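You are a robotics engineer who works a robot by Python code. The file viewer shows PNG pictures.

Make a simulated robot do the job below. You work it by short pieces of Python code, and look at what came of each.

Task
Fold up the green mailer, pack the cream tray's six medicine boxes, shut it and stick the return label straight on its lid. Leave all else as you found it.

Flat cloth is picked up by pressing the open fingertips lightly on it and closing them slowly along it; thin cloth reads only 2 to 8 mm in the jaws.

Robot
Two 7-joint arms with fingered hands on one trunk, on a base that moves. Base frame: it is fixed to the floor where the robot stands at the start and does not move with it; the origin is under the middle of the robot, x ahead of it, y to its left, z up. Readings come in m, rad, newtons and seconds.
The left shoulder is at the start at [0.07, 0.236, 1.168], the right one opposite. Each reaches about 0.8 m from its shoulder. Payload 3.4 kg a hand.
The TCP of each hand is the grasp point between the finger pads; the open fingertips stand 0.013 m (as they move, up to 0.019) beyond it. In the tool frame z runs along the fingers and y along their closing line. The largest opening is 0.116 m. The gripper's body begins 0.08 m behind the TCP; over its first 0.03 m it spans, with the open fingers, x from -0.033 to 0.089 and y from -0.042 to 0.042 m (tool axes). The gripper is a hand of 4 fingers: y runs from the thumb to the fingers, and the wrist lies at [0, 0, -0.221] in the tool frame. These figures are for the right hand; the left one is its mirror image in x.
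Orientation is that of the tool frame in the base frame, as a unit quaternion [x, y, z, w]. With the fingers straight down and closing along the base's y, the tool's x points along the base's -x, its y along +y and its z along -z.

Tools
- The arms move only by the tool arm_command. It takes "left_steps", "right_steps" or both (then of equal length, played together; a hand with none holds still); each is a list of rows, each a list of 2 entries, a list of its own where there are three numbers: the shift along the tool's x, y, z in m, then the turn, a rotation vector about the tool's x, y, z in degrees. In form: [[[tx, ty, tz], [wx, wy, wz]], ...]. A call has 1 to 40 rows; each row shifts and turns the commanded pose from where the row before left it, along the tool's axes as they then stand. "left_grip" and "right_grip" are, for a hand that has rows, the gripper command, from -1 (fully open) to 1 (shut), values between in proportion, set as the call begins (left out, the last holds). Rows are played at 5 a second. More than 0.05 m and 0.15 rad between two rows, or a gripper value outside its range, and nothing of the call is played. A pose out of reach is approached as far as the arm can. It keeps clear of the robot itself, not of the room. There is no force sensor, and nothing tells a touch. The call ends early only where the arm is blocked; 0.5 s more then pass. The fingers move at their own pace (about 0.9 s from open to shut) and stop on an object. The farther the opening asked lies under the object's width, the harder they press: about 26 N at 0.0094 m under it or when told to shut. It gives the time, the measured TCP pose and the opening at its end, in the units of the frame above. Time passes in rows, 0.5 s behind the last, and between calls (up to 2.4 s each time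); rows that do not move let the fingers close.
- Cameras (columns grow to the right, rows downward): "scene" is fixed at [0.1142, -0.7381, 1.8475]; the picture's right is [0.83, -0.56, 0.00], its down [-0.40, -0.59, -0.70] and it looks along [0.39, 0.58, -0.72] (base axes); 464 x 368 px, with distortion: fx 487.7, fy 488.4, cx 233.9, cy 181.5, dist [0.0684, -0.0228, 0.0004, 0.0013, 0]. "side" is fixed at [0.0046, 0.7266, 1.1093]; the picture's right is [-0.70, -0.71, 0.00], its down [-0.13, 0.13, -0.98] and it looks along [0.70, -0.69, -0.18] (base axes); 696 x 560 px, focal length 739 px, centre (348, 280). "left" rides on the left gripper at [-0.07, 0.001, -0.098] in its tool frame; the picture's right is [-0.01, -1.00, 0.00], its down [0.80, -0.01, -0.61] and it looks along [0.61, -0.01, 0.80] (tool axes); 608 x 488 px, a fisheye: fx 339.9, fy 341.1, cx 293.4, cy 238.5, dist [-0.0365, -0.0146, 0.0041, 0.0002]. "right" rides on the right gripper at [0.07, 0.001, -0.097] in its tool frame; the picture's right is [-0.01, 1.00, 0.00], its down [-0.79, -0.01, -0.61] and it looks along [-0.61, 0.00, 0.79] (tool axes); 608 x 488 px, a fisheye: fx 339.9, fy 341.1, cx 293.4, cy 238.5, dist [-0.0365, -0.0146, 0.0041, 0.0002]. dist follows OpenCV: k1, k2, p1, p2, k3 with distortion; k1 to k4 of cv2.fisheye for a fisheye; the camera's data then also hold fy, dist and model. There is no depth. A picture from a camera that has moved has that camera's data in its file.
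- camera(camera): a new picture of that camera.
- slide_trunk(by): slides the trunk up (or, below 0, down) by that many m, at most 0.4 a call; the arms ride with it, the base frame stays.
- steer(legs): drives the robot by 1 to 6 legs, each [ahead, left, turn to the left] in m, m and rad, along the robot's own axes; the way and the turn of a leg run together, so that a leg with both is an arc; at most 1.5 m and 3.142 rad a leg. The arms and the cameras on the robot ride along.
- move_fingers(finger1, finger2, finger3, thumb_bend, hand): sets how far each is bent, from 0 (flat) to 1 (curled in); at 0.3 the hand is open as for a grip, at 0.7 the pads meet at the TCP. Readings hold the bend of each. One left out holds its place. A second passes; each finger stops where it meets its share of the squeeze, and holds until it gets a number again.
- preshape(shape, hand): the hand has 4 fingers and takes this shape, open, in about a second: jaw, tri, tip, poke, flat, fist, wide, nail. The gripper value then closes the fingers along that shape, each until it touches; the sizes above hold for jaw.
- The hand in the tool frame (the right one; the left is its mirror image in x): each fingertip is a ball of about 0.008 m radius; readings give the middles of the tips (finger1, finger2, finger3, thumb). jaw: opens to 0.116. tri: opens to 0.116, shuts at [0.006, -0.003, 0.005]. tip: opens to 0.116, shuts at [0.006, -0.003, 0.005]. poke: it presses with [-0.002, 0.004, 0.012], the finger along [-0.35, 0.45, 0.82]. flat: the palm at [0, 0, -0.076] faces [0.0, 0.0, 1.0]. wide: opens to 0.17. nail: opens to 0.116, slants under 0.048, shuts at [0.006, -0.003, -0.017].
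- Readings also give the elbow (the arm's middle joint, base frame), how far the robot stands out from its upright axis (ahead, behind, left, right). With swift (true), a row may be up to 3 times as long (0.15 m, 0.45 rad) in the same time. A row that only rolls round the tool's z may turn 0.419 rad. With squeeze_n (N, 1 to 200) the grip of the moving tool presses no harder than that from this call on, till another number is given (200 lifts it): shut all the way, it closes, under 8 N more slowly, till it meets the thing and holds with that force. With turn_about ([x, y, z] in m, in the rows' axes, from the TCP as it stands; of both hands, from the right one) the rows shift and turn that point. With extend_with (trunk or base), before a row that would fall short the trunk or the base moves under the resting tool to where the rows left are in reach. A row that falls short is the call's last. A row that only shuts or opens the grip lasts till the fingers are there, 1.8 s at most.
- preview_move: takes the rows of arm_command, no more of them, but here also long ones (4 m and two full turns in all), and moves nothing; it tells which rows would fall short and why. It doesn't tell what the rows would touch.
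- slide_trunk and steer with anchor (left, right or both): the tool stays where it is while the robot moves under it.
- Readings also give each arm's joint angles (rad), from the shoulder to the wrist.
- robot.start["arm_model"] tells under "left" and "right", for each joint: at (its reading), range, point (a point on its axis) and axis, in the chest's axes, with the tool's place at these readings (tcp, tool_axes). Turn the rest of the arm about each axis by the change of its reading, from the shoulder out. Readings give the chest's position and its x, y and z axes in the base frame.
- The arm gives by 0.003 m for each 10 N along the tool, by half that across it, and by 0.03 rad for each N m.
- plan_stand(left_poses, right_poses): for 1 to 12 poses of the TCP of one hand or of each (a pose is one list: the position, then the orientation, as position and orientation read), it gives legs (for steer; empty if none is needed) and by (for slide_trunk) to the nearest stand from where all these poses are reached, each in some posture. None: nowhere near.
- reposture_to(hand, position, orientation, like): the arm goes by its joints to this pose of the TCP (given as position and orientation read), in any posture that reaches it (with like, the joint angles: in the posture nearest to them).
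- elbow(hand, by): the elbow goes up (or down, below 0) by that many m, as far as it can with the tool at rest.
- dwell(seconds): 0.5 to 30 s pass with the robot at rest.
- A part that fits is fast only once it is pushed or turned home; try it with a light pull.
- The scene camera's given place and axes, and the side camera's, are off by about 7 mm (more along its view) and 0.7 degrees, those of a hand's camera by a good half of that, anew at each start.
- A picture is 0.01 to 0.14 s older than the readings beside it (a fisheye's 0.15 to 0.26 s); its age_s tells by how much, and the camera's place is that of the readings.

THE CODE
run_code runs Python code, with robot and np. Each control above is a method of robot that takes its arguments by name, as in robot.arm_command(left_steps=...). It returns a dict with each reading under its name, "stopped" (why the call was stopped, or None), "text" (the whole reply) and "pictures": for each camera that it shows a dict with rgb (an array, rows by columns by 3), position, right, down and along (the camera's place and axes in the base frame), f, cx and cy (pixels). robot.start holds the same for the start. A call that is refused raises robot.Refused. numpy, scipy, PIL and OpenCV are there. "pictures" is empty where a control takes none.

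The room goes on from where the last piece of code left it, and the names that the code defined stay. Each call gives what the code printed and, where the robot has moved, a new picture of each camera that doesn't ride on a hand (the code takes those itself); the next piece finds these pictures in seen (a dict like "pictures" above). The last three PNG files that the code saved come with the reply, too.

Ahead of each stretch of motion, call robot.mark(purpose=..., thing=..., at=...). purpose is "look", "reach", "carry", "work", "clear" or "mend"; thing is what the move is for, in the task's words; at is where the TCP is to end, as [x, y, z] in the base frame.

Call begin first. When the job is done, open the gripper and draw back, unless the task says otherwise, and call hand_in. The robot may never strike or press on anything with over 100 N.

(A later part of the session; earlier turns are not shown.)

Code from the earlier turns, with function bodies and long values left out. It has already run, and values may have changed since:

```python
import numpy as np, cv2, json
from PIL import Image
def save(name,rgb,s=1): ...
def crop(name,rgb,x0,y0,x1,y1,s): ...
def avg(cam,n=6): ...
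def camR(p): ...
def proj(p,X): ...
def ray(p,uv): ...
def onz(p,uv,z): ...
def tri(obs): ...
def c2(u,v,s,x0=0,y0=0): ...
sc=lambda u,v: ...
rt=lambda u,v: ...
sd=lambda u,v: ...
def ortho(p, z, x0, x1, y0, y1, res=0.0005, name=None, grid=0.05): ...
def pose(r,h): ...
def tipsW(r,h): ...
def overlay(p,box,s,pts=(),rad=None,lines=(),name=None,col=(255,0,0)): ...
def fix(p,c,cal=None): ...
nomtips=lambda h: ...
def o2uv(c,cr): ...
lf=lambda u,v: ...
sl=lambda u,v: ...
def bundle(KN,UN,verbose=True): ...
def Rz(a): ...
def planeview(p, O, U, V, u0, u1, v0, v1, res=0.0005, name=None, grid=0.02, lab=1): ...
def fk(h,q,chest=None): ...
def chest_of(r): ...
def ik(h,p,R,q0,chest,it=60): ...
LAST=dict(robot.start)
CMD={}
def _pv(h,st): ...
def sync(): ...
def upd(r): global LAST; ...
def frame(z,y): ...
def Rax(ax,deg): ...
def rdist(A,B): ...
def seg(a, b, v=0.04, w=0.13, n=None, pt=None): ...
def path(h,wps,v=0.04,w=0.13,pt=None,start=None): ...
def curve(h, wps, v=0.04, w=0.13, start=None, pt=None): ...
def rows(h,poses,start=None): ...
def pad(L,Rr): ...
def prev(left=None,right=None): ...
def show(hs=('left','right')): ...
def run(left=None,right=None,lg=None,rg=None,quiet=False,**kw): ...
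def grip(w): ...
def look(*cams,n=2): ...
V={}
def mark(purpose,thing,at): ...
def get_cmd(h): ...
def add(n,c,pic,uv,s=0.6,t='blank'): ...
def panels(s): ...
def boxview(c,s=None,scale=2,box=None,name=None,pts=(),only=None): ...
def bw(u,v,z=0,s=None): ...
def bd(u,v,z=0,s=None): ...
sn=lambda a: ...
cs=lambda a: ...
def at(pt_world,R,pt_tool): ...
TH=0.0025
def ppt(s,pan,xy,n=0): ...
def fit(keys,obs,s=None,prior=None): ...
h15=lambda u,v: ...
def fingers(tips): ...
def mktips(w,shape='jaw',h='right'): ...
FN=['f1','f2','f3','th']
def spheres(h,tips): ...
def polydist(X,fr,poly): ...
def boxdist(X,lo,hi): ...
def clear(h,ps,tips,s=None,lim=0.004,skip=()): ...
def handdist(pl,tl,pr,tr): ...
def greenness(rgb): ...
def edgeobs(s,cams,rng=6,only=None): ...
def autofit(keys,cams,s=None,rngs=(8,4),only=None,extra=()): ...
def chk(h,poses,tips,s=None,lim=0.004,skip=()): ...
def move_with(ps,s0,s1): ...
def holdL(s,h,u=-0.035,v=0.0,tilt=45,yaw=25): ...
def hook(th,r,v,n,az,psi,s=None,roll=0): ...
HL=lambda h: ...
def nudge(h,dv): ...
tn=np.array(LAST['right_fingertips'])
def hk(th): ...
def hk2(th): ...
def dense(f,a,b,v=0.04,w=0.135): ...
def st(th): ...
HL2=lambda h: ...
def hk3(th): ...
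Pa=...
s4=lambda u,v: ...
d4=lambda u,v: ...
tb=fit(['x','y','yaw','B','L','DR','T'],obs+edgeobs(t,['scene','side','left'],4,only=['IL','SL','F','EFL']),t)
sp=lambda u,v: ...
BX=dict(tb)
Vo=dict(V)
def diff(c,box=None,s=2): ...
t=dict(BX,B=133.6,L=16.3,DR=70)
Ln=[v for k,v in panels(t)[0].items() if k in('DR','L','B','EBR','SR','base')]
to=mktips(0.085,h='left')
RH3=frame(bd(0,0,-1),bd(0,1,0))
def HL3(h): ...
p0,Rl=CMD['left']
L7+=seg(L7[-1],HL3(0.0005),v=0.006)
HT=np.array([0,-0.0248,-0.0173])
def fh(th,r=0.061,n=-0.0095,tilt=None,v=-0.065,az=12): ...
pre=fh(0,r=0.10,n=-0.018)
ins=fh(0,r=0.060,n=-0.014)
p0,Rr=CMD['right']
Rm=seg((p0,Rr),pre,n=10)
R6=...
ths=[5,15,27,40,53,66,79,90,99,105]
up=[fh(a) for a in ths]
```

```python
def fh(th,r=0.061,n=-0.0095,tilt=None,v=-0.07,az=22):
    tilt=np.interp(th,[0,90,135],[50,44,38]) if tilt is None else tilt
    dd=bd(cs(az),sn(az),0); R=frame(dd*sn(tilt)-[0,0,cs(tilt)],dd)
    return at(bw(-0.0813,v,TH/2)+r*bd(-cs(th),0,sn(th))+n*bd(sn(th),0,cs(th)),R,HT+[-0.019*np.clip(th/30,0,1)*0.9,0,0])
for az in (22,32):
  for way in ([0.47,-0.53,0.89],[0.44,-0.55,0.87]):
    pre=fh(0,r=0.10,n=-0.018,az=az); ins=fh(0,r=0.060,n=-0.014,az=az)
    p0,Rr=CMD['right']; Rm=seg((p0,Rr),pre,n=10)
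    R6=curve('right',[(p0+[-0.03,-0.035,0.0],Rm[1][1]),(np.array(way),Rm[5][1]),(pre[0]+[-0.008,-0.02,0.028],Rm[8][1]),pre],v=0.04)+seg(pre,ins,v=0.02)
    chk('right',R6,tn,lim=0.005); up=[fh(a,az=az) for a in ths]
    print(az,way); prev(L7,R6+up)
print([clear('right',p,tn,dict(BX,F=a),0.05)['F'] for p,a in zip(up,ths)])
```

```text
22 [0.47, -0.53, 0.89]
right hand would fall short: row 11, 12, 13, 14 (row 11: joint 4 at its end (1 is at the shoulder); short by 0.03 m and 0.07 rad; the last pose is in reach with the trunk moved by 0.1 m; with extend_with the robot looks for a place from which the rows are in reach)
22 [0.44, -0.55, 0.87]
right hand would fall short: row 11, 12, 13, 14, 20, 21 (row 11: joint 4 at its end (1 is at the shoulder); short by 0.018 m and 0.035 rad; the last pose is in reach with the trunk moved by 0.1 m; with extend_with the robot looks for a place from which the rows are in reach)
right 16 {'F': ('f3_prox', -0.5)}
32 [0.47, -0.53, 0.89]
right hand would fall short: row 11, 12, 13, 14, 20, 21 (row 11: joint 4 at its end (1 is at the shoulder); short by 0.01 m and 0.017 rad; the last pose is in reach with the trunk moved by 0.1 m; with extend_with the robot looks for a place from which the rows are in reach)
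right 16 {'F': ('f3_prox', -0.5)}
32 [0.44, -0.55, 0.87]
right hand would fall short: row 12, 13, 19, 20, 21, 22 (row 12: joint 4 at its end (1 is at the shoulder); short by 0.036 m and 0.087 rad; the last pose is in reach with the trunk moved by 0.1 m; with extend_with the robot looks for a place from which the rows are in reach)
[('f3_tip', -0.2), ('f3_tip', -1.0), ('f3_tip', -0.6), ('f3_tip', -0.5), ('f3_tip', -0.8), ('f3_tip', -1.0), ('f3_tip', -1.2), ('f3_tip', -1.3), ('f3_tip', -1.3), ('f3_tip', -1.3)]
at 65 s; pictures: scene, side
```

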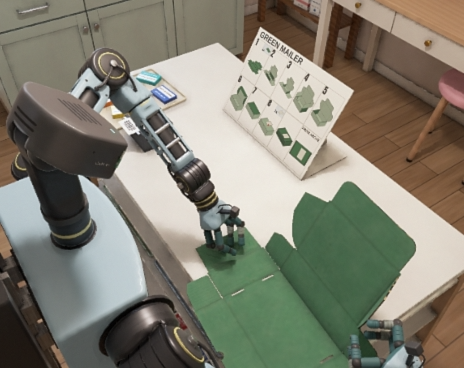

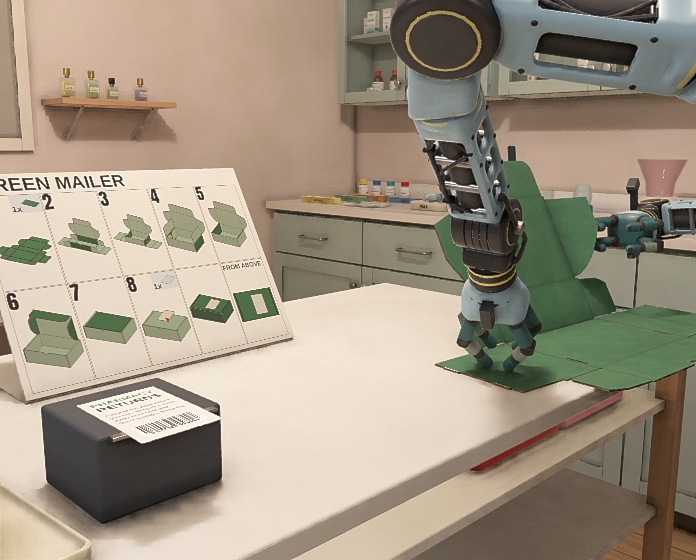

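```python
print(LAST['trunk travel left (down, up)'],LAST['chest position'])
chk('right',[(CMD['right'][0]+[0,0,z],CMD['right'][1]) for z in np.arange(0,0.09,0.02)],tn,lim=0.008)
chk('left',[(CMD['left'][0]+[0,0,z],CMD['left'][1]) for z in np.arange(0.02,0.09,0.02)],LAST['left_fingertips'],lim=0.008)
mark('reach','green mailer',HL3(0)[0])
r=upd(robot.slide_trunk(by=0.08)); sync(); show(); print(LAST['chest position'])
p0,Rl=CMD['left']
L7=curve('left',[(HL3(0.05)[0]+[-0.012,0.05,0],seg((p0,Rl),(p0,RH3),n=4)[2][1]),HL3(0.012)],v=0.035); L7+=seg(L7[-1],HL3(0.0005),v=0.006)
chk('left',L7,to,lim=0.008)
az=18
pre=fh(0,r=0.10,n=-0.018,az=az); ins=fh(0,r=0.061,n=-0.014,az=az)
p0,Rr=CMD['right']; Rm=seg((p0,Rr),pre,n=10)
R6=curve('right',[(p0+[-0.04,-0.03,-0.02],Rm[1][1]),(np.array([0.45,-0.52,0.90]),Rm[5][1]),(pre[0]+[-0.008,-0.02,0.028],Rm[8][1]),pre],v=0.04)+seg(pre,ins,v=0.02)
chk('right',R6,tn,lim=0.005); up=[fh(a,az=az) for a in ths]
prev(L7,R6+up)
```

```text
[-0.675, 0.265] [0.1409, -0.2081, 1.1705]
right 0 {'DR': ('f1_tip', 2.7)}
right 1 {'DR': ('f1_dist', 6.4)}
right 2 {'DR': ('f2_tip', 7.4)}
left p [ 0.5574 -0.1112  0.9006] err mm [ 1.  -0.7 -0.9] deg [ 0.2  0.1 -0.1] w 0.0194 q [ 1.9   0.75 -2.5   2.08 -1.81  0.29 -1.42] elb [0.42 0.2  1.29]
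right p [ 0.5935 -0.4889  1.0219] err mm [ 2.1  0.2 -1.6] deg [ 0.1 -0.   0.1] w 0.0364 q [ 0.49  0.86 -0.39  1.08  2.38 -1.81 -0.08] elb [ 0.32 -0.64  1.1 ]
[0.1426, -0.2068, 1.2465]
left 10 {'base': ('f1_tip', 6.2)}
left 11 {'base': ('f1_tip', 0.5), 'table': ('f1_tip', 3.0)}
right hand would fall short: row 26 (row 26: joint 5 at its end (1 is at the shoulder); short by 0.007 m and 0.017 rad; another posture of the arm reaches the last pose; with extend_with the robot looks for a place from which the rows are in reach)
at 67 s; pictures: scene, side
```

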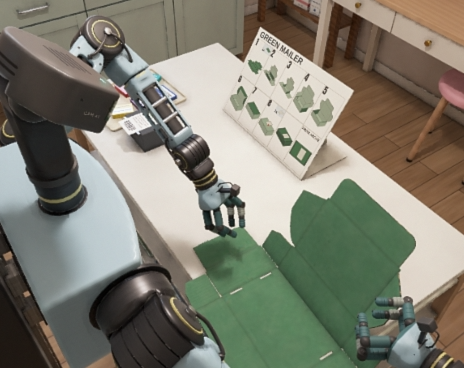

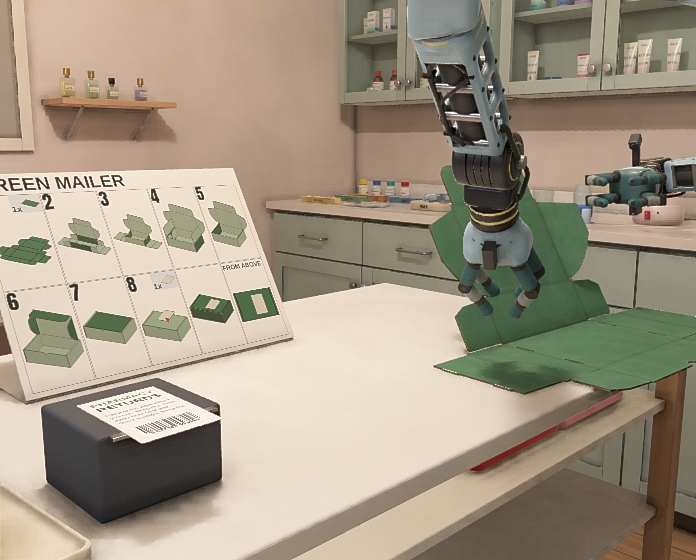

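```python
look()
t=autofit(['x','y','yaw','B','pitch'],['scene','side','left'],BX,rngs=(6,3))
BX=autofit(['x','y','yaw','B'],['scene','side','left'],BX,rngs=(6,3))
p0,Rl=CMD['left']
L7=curve('left',[(HL3(0.05)[0]+[-0.012,0.05,0],seg((p0,Rl),(p0,RH3),n=4)[2][1]),HL3(0.012)],v=0.035); L7+=seg(L7[-1],HL3(-0.0005),v=0.0065)
pre=fh(0,r=0.10,n=-0.018,az=az); ins=fh(0,r=0.061,n=-0.014,az=az)
p0,Rr=CMD['right']; Rm=seg((p0,Rr),pre,n=10)
R6=curve('right',[(p0+[-0.04,-0.03,-0.02],Rm[1][1]),(np.array([0.45,-0.52,0.90]),Rm[5][1]),(pre[0]+[-0.008,-0.02,0.028],Rm[8][1]),pre],v=0.04)
chk('right',R6,tn,lim=0.005); chk('left',L7[:-2],to,lim=0.006)
if prev(L7,R6):
    mark('reach','green mailer',R6[-1][0]); run(L7,R6,lg=grip(0.085)); print(tipsW(LAST,'left')); look()
    _=boxview('left',name='left.png',scale=1.5); _=boxview('right',name='right.png',scale=1.5)
```

```text
['scene', 'side', 'left'] 186 {'x': 0.5389, 'y': -0.3348, 'yaw': -3.3, 'B': 59.5, 'pitch': -0.0}
['scene', 'side', 'left'] 186 {'x': 0.5389, 'y': -0.3348, 'yaw': -3.3, 'B': 59.5}
every row is in reach
t 71.2
left p [ 0.574  -0.2914  0.8153] err mm [0.6 0.3 2.3] deg [0. 0. 0.] w 0.0843 q [ 1.32 -0.16 -2.    1.05 -1.6   1.11 -0.38] elb [ 0.46 -0.04  1.17]
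right p [ 0.3825 -0.387   0.7896] err mm [ 0.3 -0.1  0.5] deg [ 0.3 -0.1  0.1] w 0.0364 q [ 0.71  1.   -2.32  2.18  2.27  1.3  -1.09] elb [ 0.3  -0.66  1.11]
[[ 0.5982 -0.2413  0.8102]
 [ 0.5594 -0.24    0.8102]
 [ 0.5509 -0.3411  0.8101]
 [ 0.5876 -0.3422  0.8102]]
at 71 s; pictures: scene, side, left.png, right.png
```

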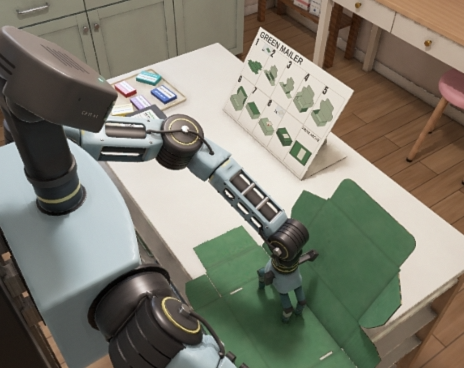

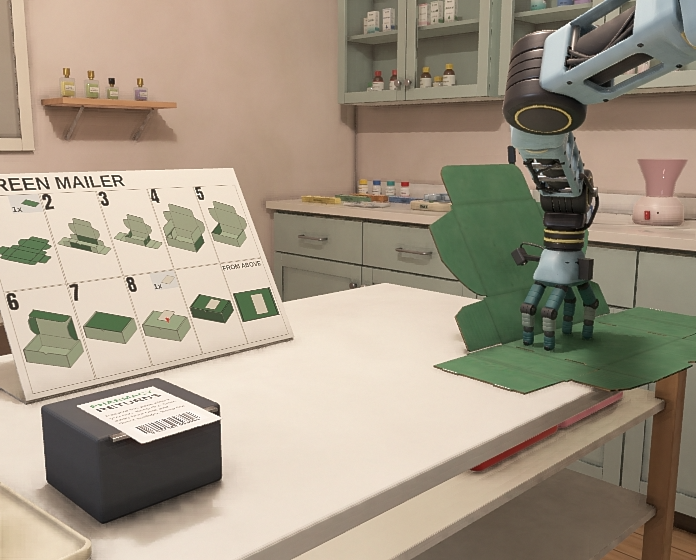

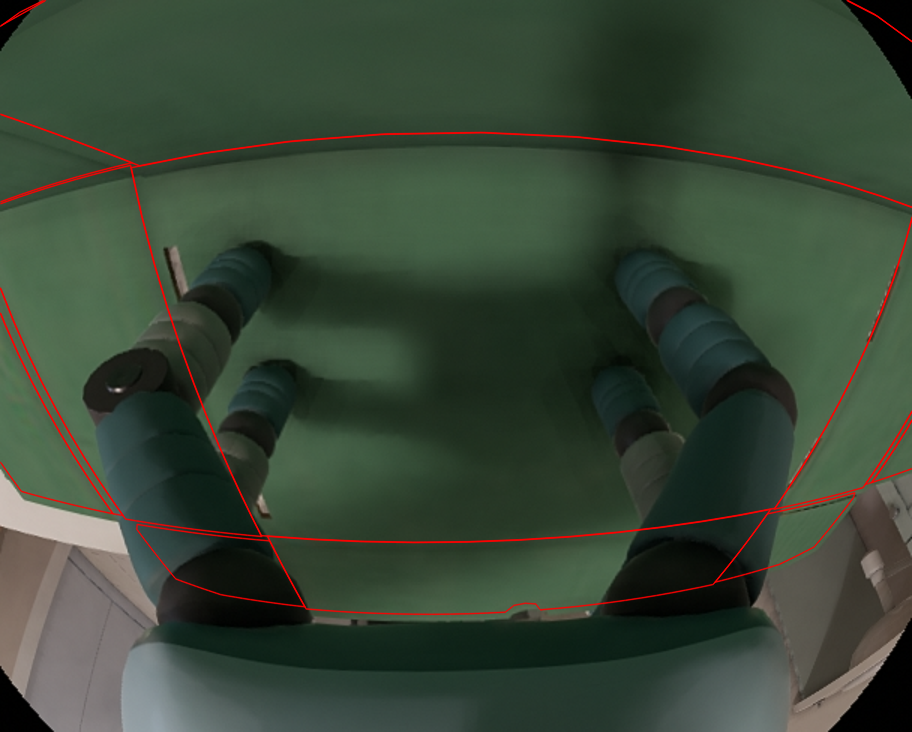

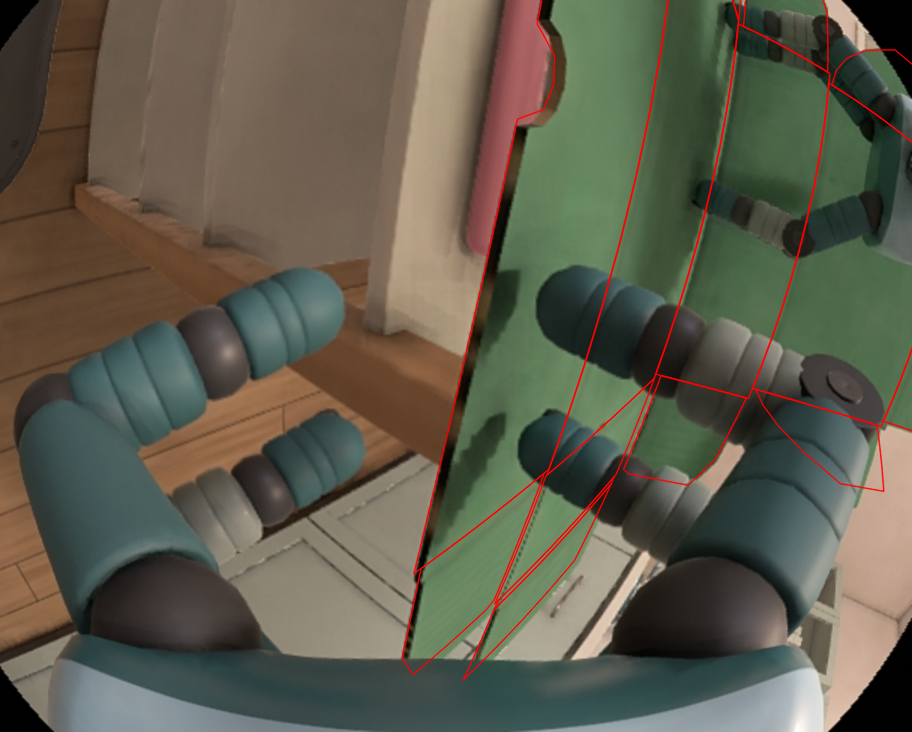

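```python
ths=[5,15,27,40,53,66,79,90,99,105]
def fh(th,r=0.061,n=-0.0095,tilt=None,v=-0.07,az=18):
    tilt=np.interp(th,[0,90,135],[50,40,34]) if tilt is None else tilt
    dd=bd(cs(az),sn(az),0); R=frame(dd*sn(tilt)-[0,0,cs(tilt)],dd)
    return at(bw(-0.0813,v,TH/2)+r*bd(-cs(th),0,sn(th))+n*bd(sn(th),0,cs(th)),R,HT+[-0.019*np.clip(th/30,0,1)*0.9,0,0])
ins=fh(0,r=0.061,n=-0.014); up=seg(CMD['right'],ins,v=0.02)+[fh(a) for a in ths]; dn=[fh(a) for a in [97,87,77,68,62]]
chk('right',up[-10:],tn,[dict(BX,F=a) for a in ths],lim=0.004,skip=('F',))
if prev(None,up+dn+[fh(a) for a in [80,100,120,135]]):
    mark('work','green mailer',up[-1][0]); run(None,up); look(); Pa=dict(V)
    _=boxview('right',dict(BX,F=105),name='a.png',scale=1.5)
    mark('clear','green mailer',dn[-1][0]); run(None,dn); look()
    _=boxview('right',dict(BX,F=75),name='b.png',scale=1.5); _=boxview('left',dict(BX,F=75),name='c.png',scale=1.5)
```

```text
right hand would fall short: row 10, 11, 12, 20, 21 (row 10: joint 5 at its end (1 is at the shoulder); short by 0.011 m and 0.017 rad; another posture of the arm reaches the last pose; with extend_with the robot looks for a place from which the rows are in reach)
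at 71 s; pictures: scene, side
```

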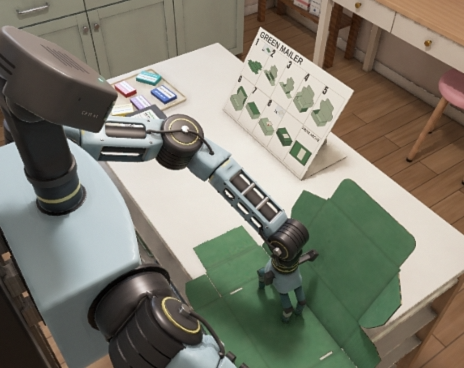

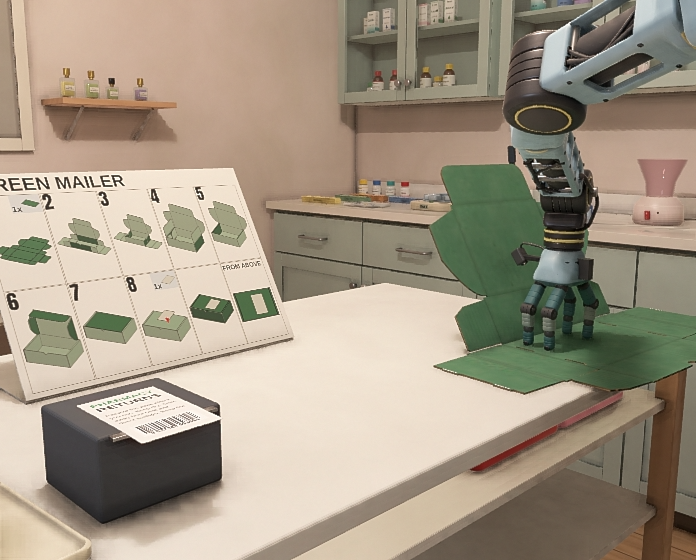

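```python
def fhp(th,tl,azs,r=0.061,n=-0.0095):
    return fh(th,r=r,n=n,tilt=np.interp(th,[0,90,135],tl),az=np.interp(th,[0,90,135],azs))
for tl in ([50,48,45],[50,40,34],[50,28,20],[50,58,58]):
    for azs in ([18,0,-5],[18,35,40],[18,10,10]):
        up=seg(CMD['right'],ins,v=0.02)+[fhp(a,tl,azs) for a in ths+[120,135]]
        print(tl,azs,end=' '); t=robot.preview_move(right_steps=rows('right',up))['text']; print(t[:110].replace('\n',' '))
```

```text
[50, 48, 45] [18, 0, -5] every row is in reach right fingertips at the last pose, as now bent (base frame): [[0.53, -0.371, 0.884], [0.
[50, 48, 45] [18, 35, 40] every row is in reach right fingertips at the last pose, as now bent (base frame): [[0.497, -0.351, 0.884], [0
[50, 48, 45] [18, 10, 10] right hand would fall short: row 14 (row 14: joint 5 at its end (1 is at the shoulder); short by 0.012 m and 0
[50, 40, 34] [18, 0, -5] every row is in reach right fingertips at the last pose, as now bent (base frame): [[0.536, -0.372, 0.877], [0
[50, 40, 34] [18, 35, 40] right hand would fall short: row 10, 11, 12, 13, 14 (row 10: joint 5 at its end (1 is at the shoulder); short 
[50, 40, 34] [18, 10, 10] right hand would fall short: row 10, 11, 12, 13, 14 (row 10: joint 5 at its end (1 is at the shoulder); short 
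[50, 28, 20] [18, 0, -5] right hand would fall short: row 14 (row 14: the arm would meet the robot's body; short by 0.004 m and 0.017 r
[50, 28, 20] [18, 35, 40] right hand would fall short: row 8, 9, 10, 11, 12, 13, 14 (row 8: joint 3, 5 at its end (1 is at the shoulder)
[50, 28, 20] [18, 10, 10] right hand would fall short: row 8, 9, 10, 11, 12, 13, 14 (row 8: joint 5 at its end (1 is at the shoulder); s
[50, 58, 58] [18, 0, -5] every row is in reach right fingertips at the last pose, as now bent (base frame): [[0.522, -0.37, 0.891], [0.
[50, 58, 58] [18, 35, 40] every row is in reach right fingertips at the last pose, as now bent (base frame): [[0.49, -0.357, 0.891], [0.
[50, 58, 58] [18, 10, 10] every row is in reach right fingertips at the last pose, as now bent (base frame): [[0.512, -0.363, 0.891], [0
at 71 s; pictures: scene, side
```

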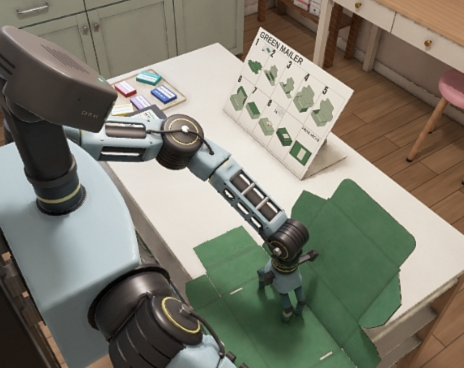

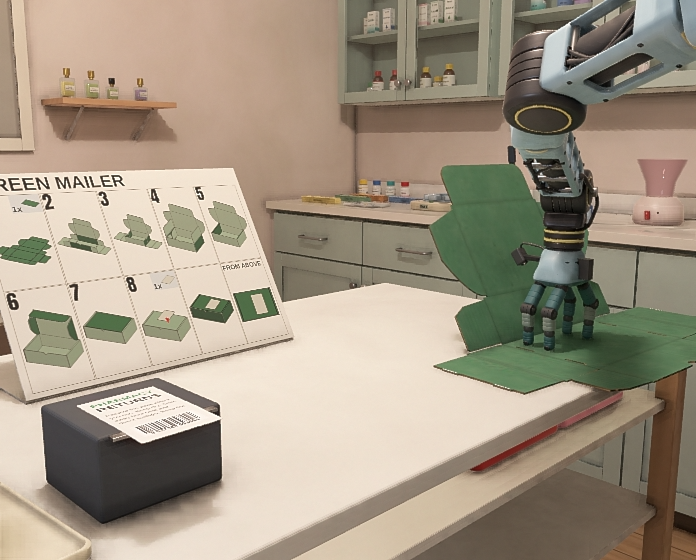

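```python
def fq(th,r=0.061,n=-0.0095): return fh(th,r=r,n=n,tilt=np.interp(th,[0,90,135],[50,48,45]),az=np.interp(th,[0,80,135],[18,0,-4]),v=np.interp(th,[0,30],[-0.07,-0.085]))
up=seg(CMD['right'],ins,v=0.02)+[fq(a) for a in ths]; dn=[fq(a) for a in [97,87,77,68,62]]
chk('right',up[-10:],tn,[dict(BX,F=a) for a in ths],lim=0.004,skip=('F',)); print(handdist(CMD['left'],to,fq(135),tn))
if prev(None,up+dn+[fq(a) for a in [80,100,120,135]]):
    mark('work','green mailer',up[-1][0]); run(None,up); look(); Pa=dict(V)
    _=boxview('left',dict(BX,F=105),name='a.png',scale=1.5)
    mark('clear','green mailer',dn[-1][0]); run(None,dn); look()
    _=boxview('right',dict(BX,F=75),name='b.png',scale=1.5); _=boxview('left',dict(BX,F=75),name='c.png',scale=1.5)
```

```text
(34, 'f3_prox', 'f1_tip')
every row is in reach
t 74.3
right p [ 0.4892 -0.4001  0.8674] err mm [-1.3  0.9  0.4] deg [-0.2 -0.1  0.3] w 0.0357 q [ 0.79  1.06 -1.89  2.4   2.84  1.44 -1.3 ] elb [ 0.32 -0.67  1.13]
t 75.9
right p [ 0.4452 -0.3951  0.8549] err mm [ 0.1  0.3 -0.9] deg [-0.1  0.3  0. ] w 0.0349 q [ 0.7   1.1  -2.    2.42  2.6   1.41 -1.27] elb [ 0.29 -0.67  1.13]
at 76 s; pictures: scene, side, a.png, b.png, c.png
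```

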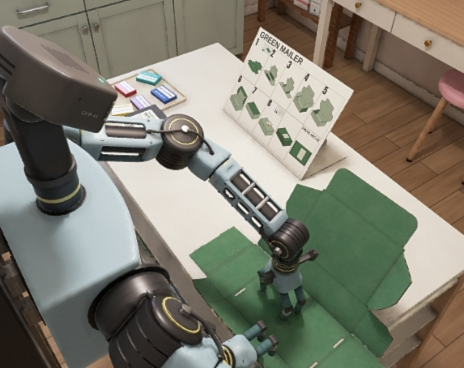

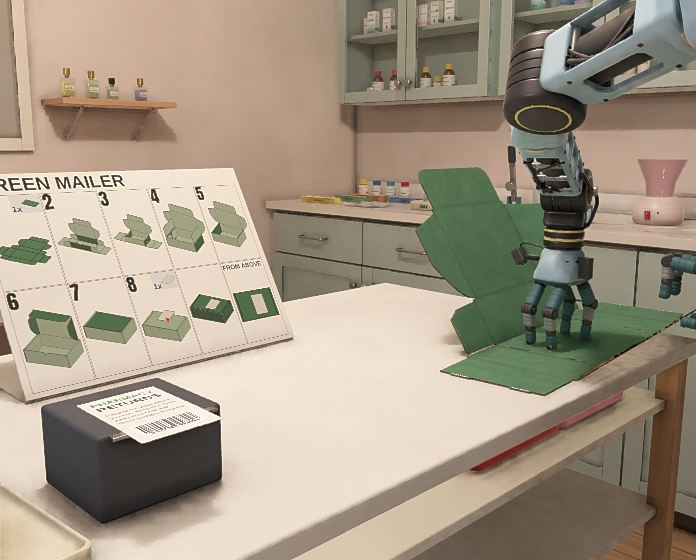

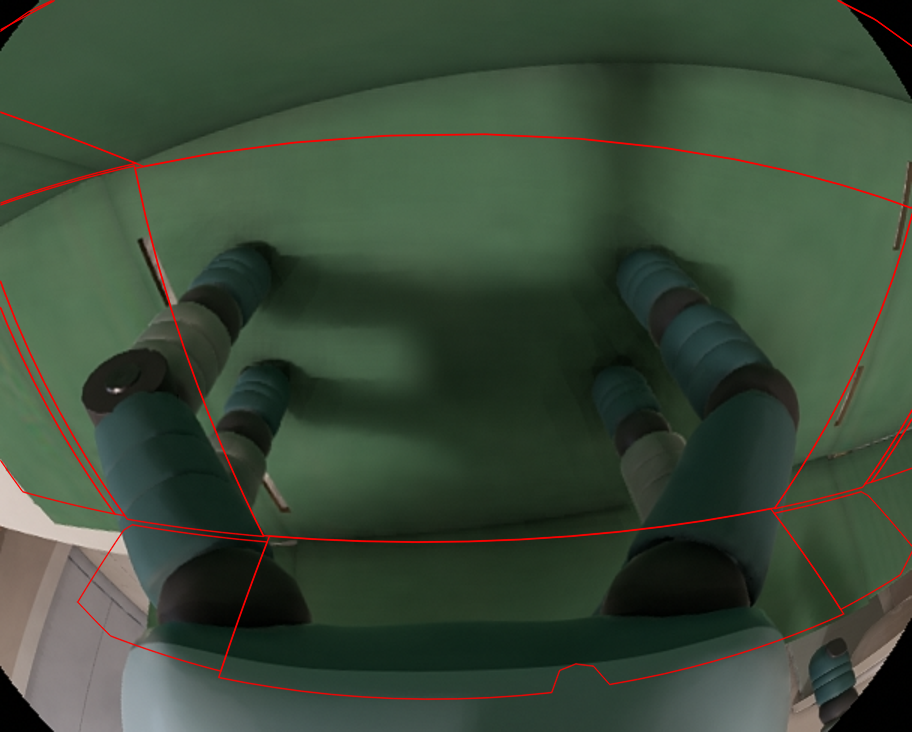

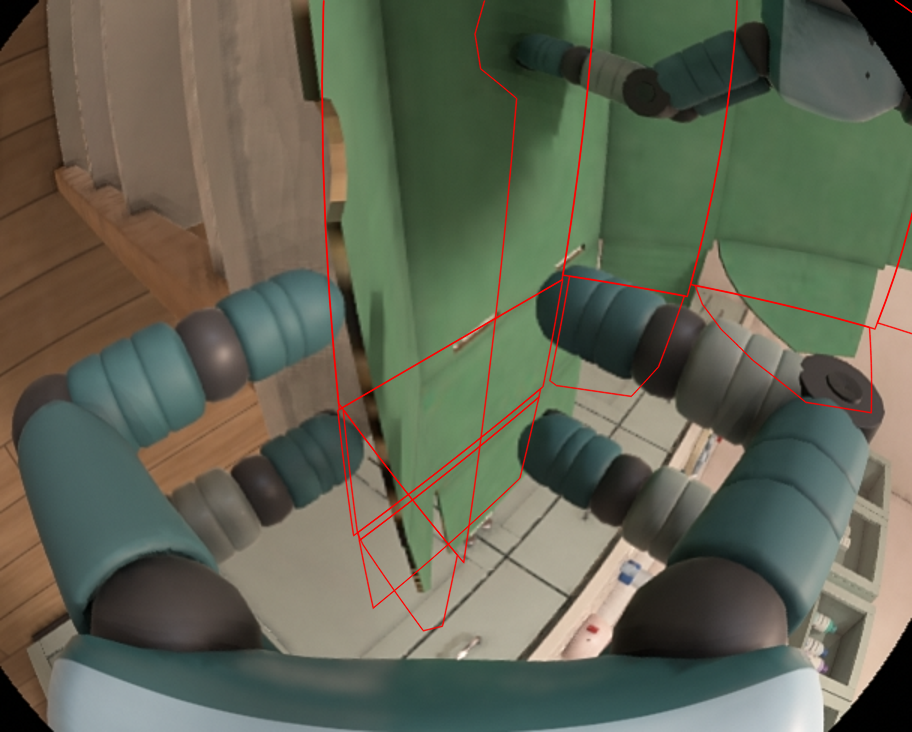

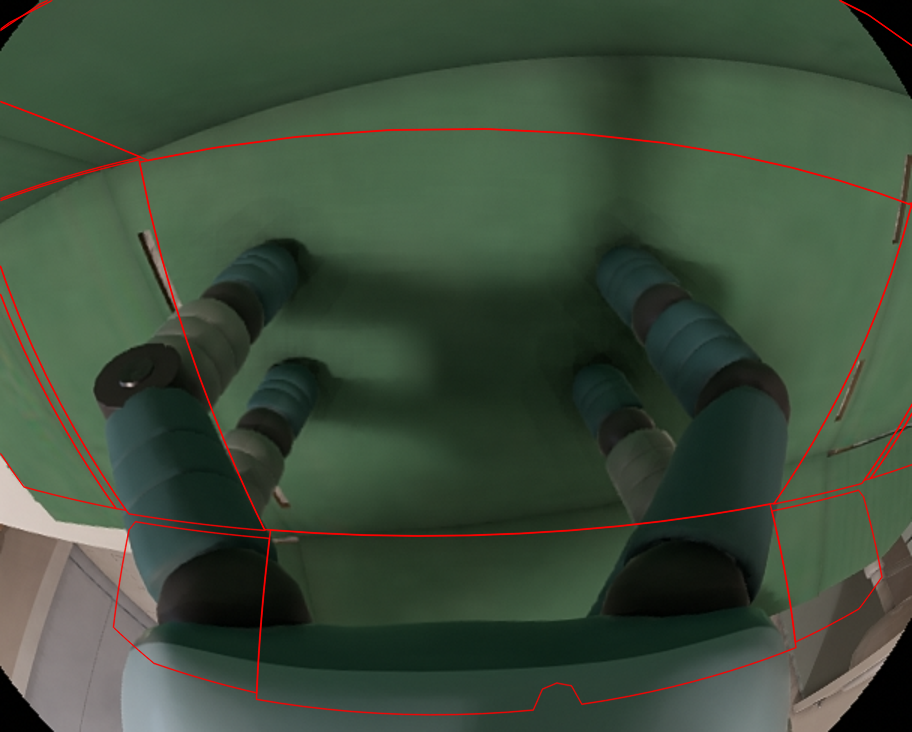

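```python
show(); print(LAST['left_fingertips'],tipsW(LAST,'left'))
t=autofit(['x','y','yaw','B'],['scene','side'],dict(BX,x=0.56,y=-0.33,yaw=6,F=45),rngs=(10,6,3),only=['L','T','DL','EBL','IL','SL'])
obs=[('left','base',(-83.3,-122.5,1.2),h15(828,455)),('left','base',(59,119.5,1.2),h15(145,233)),('left','base',(-26,-119.5,1.2),h15(861,361)),('left','base',(26,-119.5,1.2),h15(897,242)),
('right','EFR',(78,-61,0),h15(424,590)),('right','base',(-59,-119.5,1.2),h15(454,350)),('right','base',(59,-119.5,1.2),h15(583,247)),('right','F',(79,10,0),h15(337,212))]
t=fit(['x','y','yaw','F'],obs,t)
t=autofit(['B','DR'],['scene','side'],t,rngs=(4,3))
_=boxview('right',t,name='b.png',scale=1.5); _=boxview('scene',t,name='c.png',scale=4,box=(170,160,440,368)); _=boxview('side',t,name='a.png',scale=3,box=(400,150,696,410))
```

```text
left p [ 0.5737 -0.2921  0.8164] err mm [ 0.3 -0.4  3.4] deg [ 0.   0.  -0.1] w 0.0784 q [ 1.33 -0.16 -2.    1.05 -1.6   1.12 -0.38] elb [ 0.46 -0.04  1.17]
right p [ 0.4452 -0.3951  0.8549] err mm [ 0.1  0.3 -0.9] deg [-0.1  0.3  0. ] w 0.0349 q [ 0.7   1.1  -2.    2.42  2.6   1.41 -1.27] elb [ 0.29 -0.67  1.13]
[[-0.019, 0.0444, 0.0048], [0.0191, 0.0442, 0.005], [0.0194, -0.0445, 0.005], [-0.0189, -0.0462, 0.0051]] [[ 0.5962 -0.2494  0.8116]
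 [ 0.5582 -0.2465  0.8114]
 [ 0.5508 -0.3349  0.8114]
 [ 0.5888 -0.3397  0.8113]]
['scene', 'side'] 138 {'x': 0.5634, 'y': -0.3357, 'yaw': 5.7, 'B': 57.5}
{'x': 0.5596, 'y': -0.3356, 'yaw': 5.5, 'F': 41.7} res [-6.  -2.2  0.1 -0.8 -4.2 -2.5 -6.6  0.   1.8  0.3 -2.3 -0.5 -2.   0.6 -0.2  0.6]
['scene', 'side'] 194 {'B': 56.8, 'DR': 32.9}
at 76 s; pictures: b.png, c.png, a.png
```

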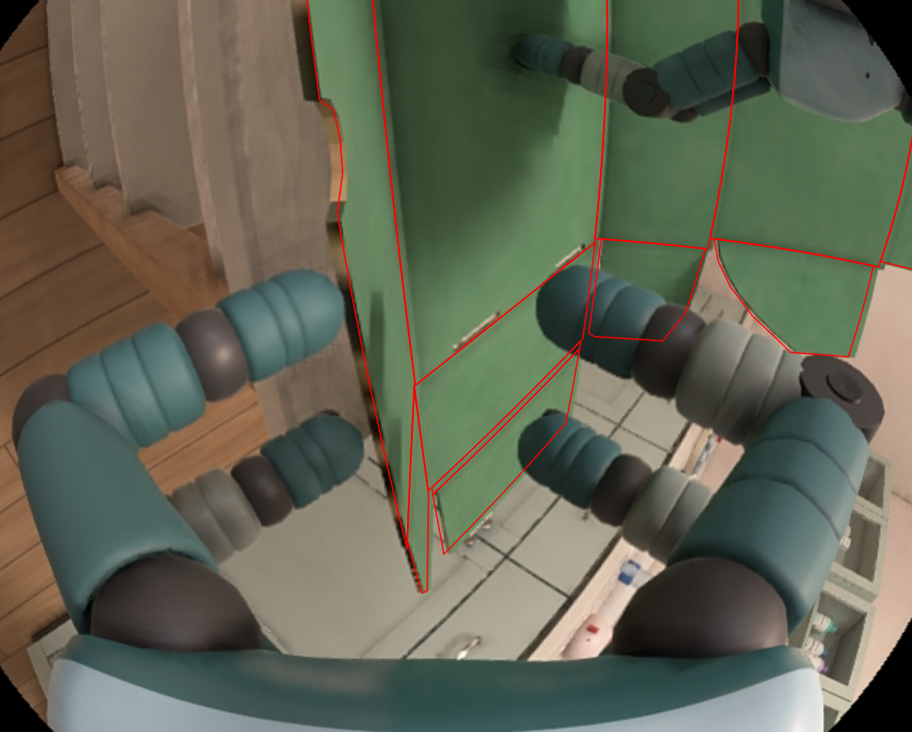

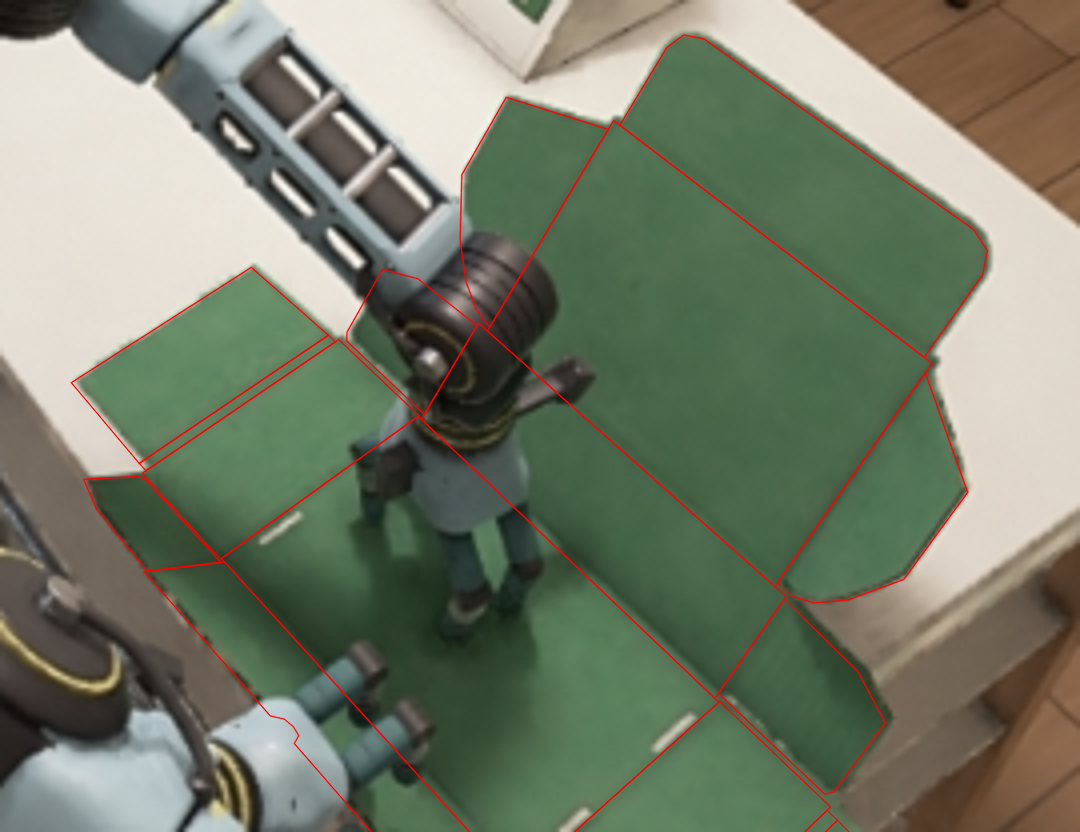

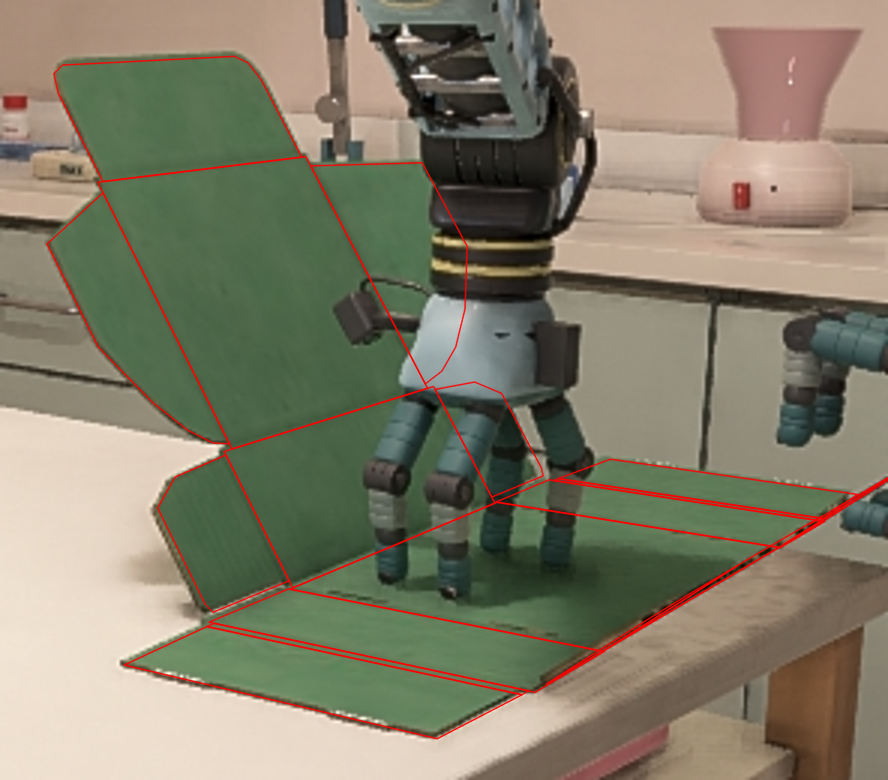

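```python
BX=dict(t); BX.update(x=0.5605)
tO=mktips(0.116,h='left')
HL4=lambda h,tilt=45:holdL(BX,h,u=0.0,v=0.25,tilt=tilt,yaw=88)
p0,Rl=CMD['left']; Lm=seg((p0,Rl),HL4(0),n=10)
L8=curve('left',[(p0+[-0.005,0.005,0.03],Rl),(p0+[-0.04,0.10,0.07],Lm[4][1]),(HL4(0.03)[0]+[-0.003,-0.01,0],Lm[8][1]),HL4(0.006)],v=0.04); L8+=seg(L8[-1],HL4(-0.003),v=0.0045)
chk('left',L8,tO,lim=0.006); print(len(L8)); prev(L8,None)
def fq(th,r=0.060,n=-0.0098): return fh(th,r=r,n=n,tilt=np.interp(th,[0,90,135,165],[50,49,47,45]),az=np.interp(th,[40,135],[-5,-8]),v=-0.07)
a0=[fq(40,r=0.078,n=-0.014),fq(42,r=0.060,n=-0.011)]
ths=[52,64,77,90,103,116,128,139,148,155,160]; up=a0+[fq(a) for a in ths]
print(np.linalg.norm(up[0][0]-CMD['right'][0]),rdist(up[0][1],CMD['right'][1]))
chk('right',up,tn,[dict(BX,F=a) for a in [42,42]+ths],lim=0.004); prev(None,up)
```

```text
left 12 {'IL': ('f2_tip', 6.0)}
left 13 {'IL': ('f2_tip', 1.5), 'table': ('f2_tip', 4.0)}
left 14 {'IL': ('f2_tip', -3.0), 'table': ('f2_tip', -0.5)}
15
every row is in reach
0.011900334266383596 0.016998246668134268
right 1 {'F': ('th_tip', 0.0)}
right 2 {'F': ('th_tip', -2.1)}
right 3 {'F': ('th_tip', -3.1)}
right 4 {'F': ('th_tip', -4.0)}
right 5 {'F': ('th_tip', -4.7)}
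right 6 {'F': ('th_tip', -5.2)}
right 7 {'F': ('th_tip', -5.3)}
right 8 {'F': ('th_tip', -5.2)}
right 9 {'F': ('th_tip', -4.7)}
right 10 {'F': ('th_tip', -4.1)}
right 11 {'F': ('th_tip', -3.5)}
right 12 {'F': ('th_tip', -3.1)}
every row is in reach
at 76 s; pictures: scene, side
```

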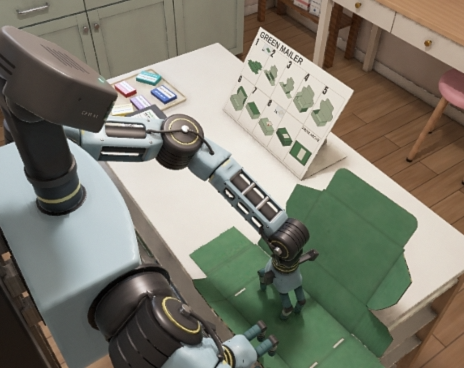

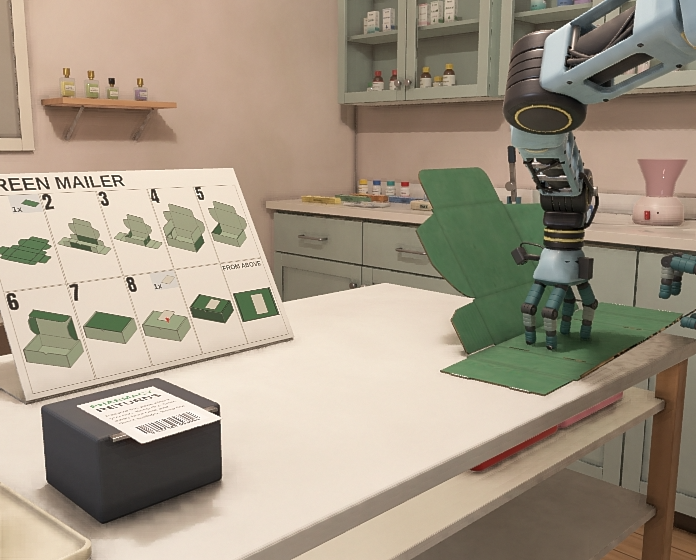

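```python
_sph=spheres
def spheres(h,tips):
    C,Rr,N=_sph(h,tips); C=list(C);Rr=list(Rr)
    for i,(n,(b,k,e)) in enumerate(zip(FN,fingers(tips))):
        dd=(e-k)/np.linalg.norm(e-k); sg=1 if i<2 else -1; back=sg*np.array([0,dd[2],-dd[1]])
        for x in (-0.0033,0.0033): C.append(e+0.0056*dd+0.0074*back+[x,0,0]); Rr.append(0.0012); N.append(n+'_nail')
    return np.array(C),np.array(Rr),N
def touch(h,ps,tips,s,pan,side=-1,gap=0.0):
    # shift the pose along the panel's normal until the hand just touches it (side -1: from the outer face)
    n=panels(s)[1][pan][1][:,2]*side; p=ps[0]+0.012*n
    C,Rr,N=spheres(h,tips); polys,FR=panels(s)
    for it in range(8):
        dmin=(polydist(p+C@ps[1].T,FR[pan],polys[pan])-Rr).min(); p=p-n*np.clip(dmin-gap,-0.01,0.01)
    return (p,ps[1])
mark('mend','green mailer',L8[-1][0]); run(L8,None,lg=-1); print(tipsW(LAST,'left')); look()
BX=autofit(['x','y','yaw','B'],['scene','side','left'],BX,rngs=(6,3),only=['L','T','DL','EBL','IL','SL'])
up=[fq(40,r=0.078,n=-0.014),fq(42,r=0.060,n=-0.012)]+[touch('right',fq(a),tn,dict(BX,F=a),'F') for a in ths]
dn=[touch('right',fq(a),tn,dict(BX,F=a),'F') for a in [150,137,122,107,93,80,70]]
if prev(None,up+dn):
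    mark('work','green mailer',up[-1][0]); run(None,up); look(); Pa=dict(V)
    _=boxview('right',dict(BX,F=160),name='a.png',scale=1.5); _=boxview('side',dict(BX,F=160),name='b.png',scale=3,box=(400,150,696,410))
```

```text
t 79.5
left p [ 0.538  -0.0953  0.8262] err mm [0.2 1.3 3.7] deg [-0.1 -0.   0. ] w 0.1145 q [ 1.12  1.   -1.9   1.78 -1.04  0.4  -2.86] elb [0.36 0.25 1.17]
[[ 0.6046 -0.1032  0.8378]
 [ 0.602  -0.0764  0.81  ]
 [ 0.4717 -0.0931  0.8101]
 [ 0.4743 -0.1197  0.8367]]
['scene', 'side', 'left'] 108 {'x': 0.5626, 'y': -0.3351, 'yaw': 5.7, 'B': 56.9}
every row is in reach
t 82.7
right p [ 0.5697 -0.3917  0.8397] err mm [-0.4  0.1  0.5] deg [-0.2 -0.   0.1] w 0.0363 q [-0.34  0.41 -0.42  2.13  2.86  1.01 -2.42] elb [ 0.15 -0.54  1.  ]
at 83 s; pictures: scene, side, a.png, b.png
```

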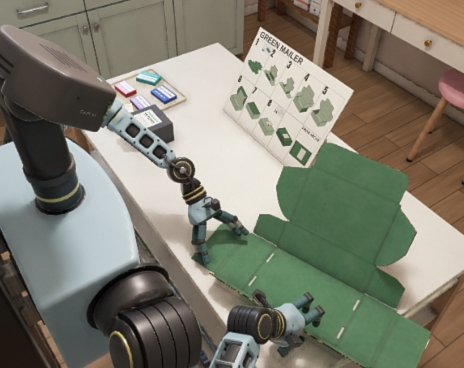

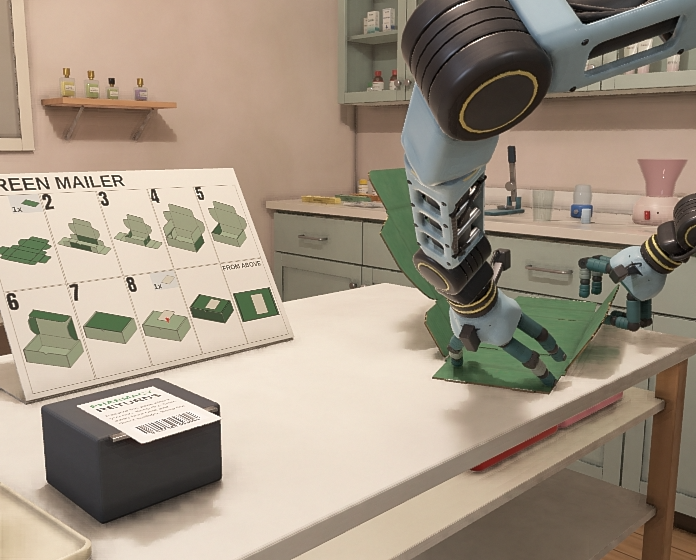

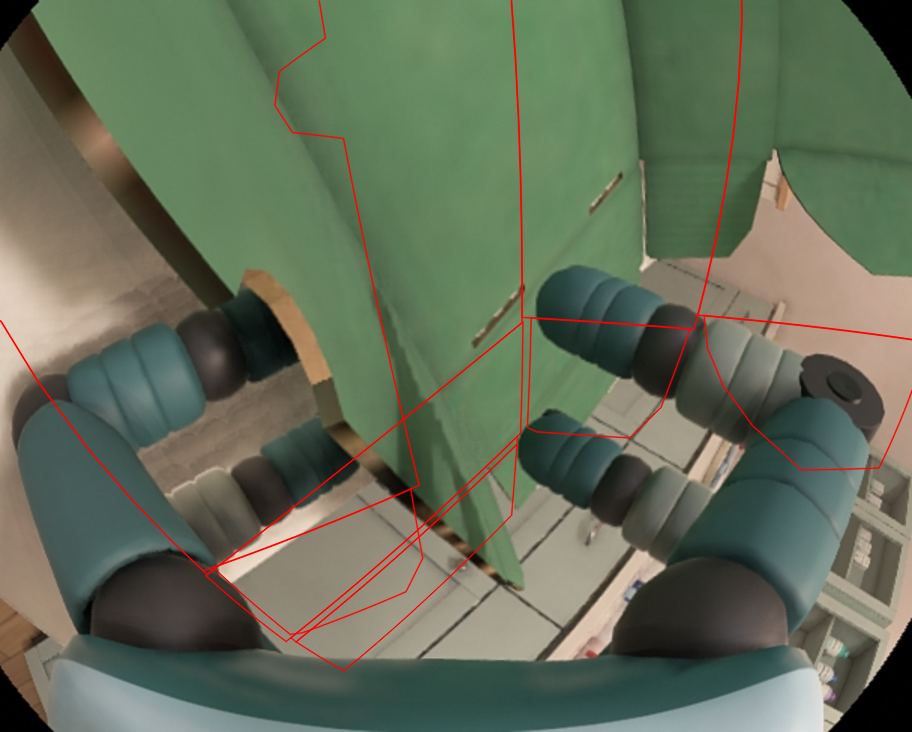

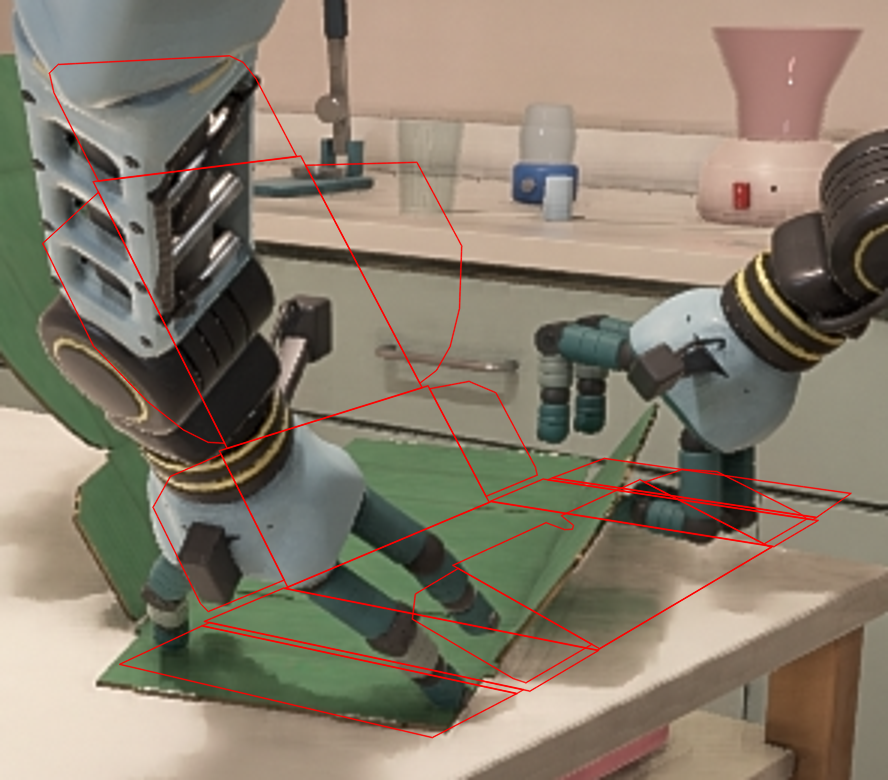

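```python
show(); print(LAST['left_fingertips'],LAST['right_fingertips'])
s1=lambda u,v:np.array([u,v],float)
obs=[('scene','IR',(77,76),s1(430,341)),('scene','EBR',(78,9),s1(393,308)),('scene','DL',(70,-129),s1(284,167)),('scene','DR',(70,129),s1(417,232)),('scene','EBL',(78,-61),s1(260,214)),
('right','base',(-59,-119.5,1.2),h15(474,346)),('right','base',(59,-119.5,1.2),h15(621,174)),('right','F',(79,10,0),h15(322,425)),('right','EFR',(78,-61,0),h15(520,588)),('side','IL',(77,-76),c2(99,684,3,400,150)),('side','IL',(77,76),c2(447,727,3,400,150))]
t=fit(['x','y','yaw','F','B'],obs,dict(BX,x=0.65,y=-0.32,yaw=27,F=55))
t=fit(['x','y','yaw','F','B','roll','pitch'],obs,t)
_=boxview('right',t,name='b.png',scale=1.5); _=boxview('scene',t,name='c.png',scale=4,box=(170,130,440,368)); _=boxview('left',t,name='a.png',scale=1.5)
```

```text
left p [ 0.5407 -0.0954  0.8257] err mm [2.9 1.2 3.2] deg [-0.1 -0.4  0.6] w 0.1151 q [ 1.13  1.   -1.91  1.78 -1.06  0.38 -2.84] elb [0.36 0.25 1.17]
right p [ 0.5697 -0.3917  0.8397] err mm [-0.4  0.1  0.5] deg [-0.2 -0.   0.1] w 0.0363 q [-0.34  0.41 -0.42  2.13  2.86  1.01 -2.42] elb [ 0.15 -0.54  1.  ]
[[-0.0199, 0.065, 0.0036], [0.0196, 0.0667, 0.0042], [0.0186, -0.0658, 0.0057], [-0.0186, -0.0664, 0.0038]] [[0.0185, 0.0247, -0.0173], [-0.0188, 0.0251, -0.0169], [-0.019, -0.0246, -0.0166], [0.0189, -0.0259, -0.0162]]
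{'x': 0.6337, 'y': -0.3109, 'yaw': 21.4, 'F': 57.3, 'B': 56.1} res [ 0.4 -7.2  2.8  0.6  0.1 -0.3  0.9  0.5 -0.4  0.3 -0.7 -1.7 -1.7  2.   0.1 -0.2 -2.1 -8.6  0.2 -0.9  1.1  0.7]
{'x': 0.6324, 'y': -0.3095, 'yaw': 21.0, 'F': 56.3, 'B': 56.2, 'roll': -0.3, 'pitch': 1.5} res [-0.5 -6.6  1.9  1.1  0.3  0.2  0.1  0.1 -0.5  0.7 -0.3 -0.6 -3.7  1.2 -0.   0.1 -0.  -4.6 -1.   1.9 -0.1  0.9]
at 83 s; pictures: b.png, c.png, a.png
```

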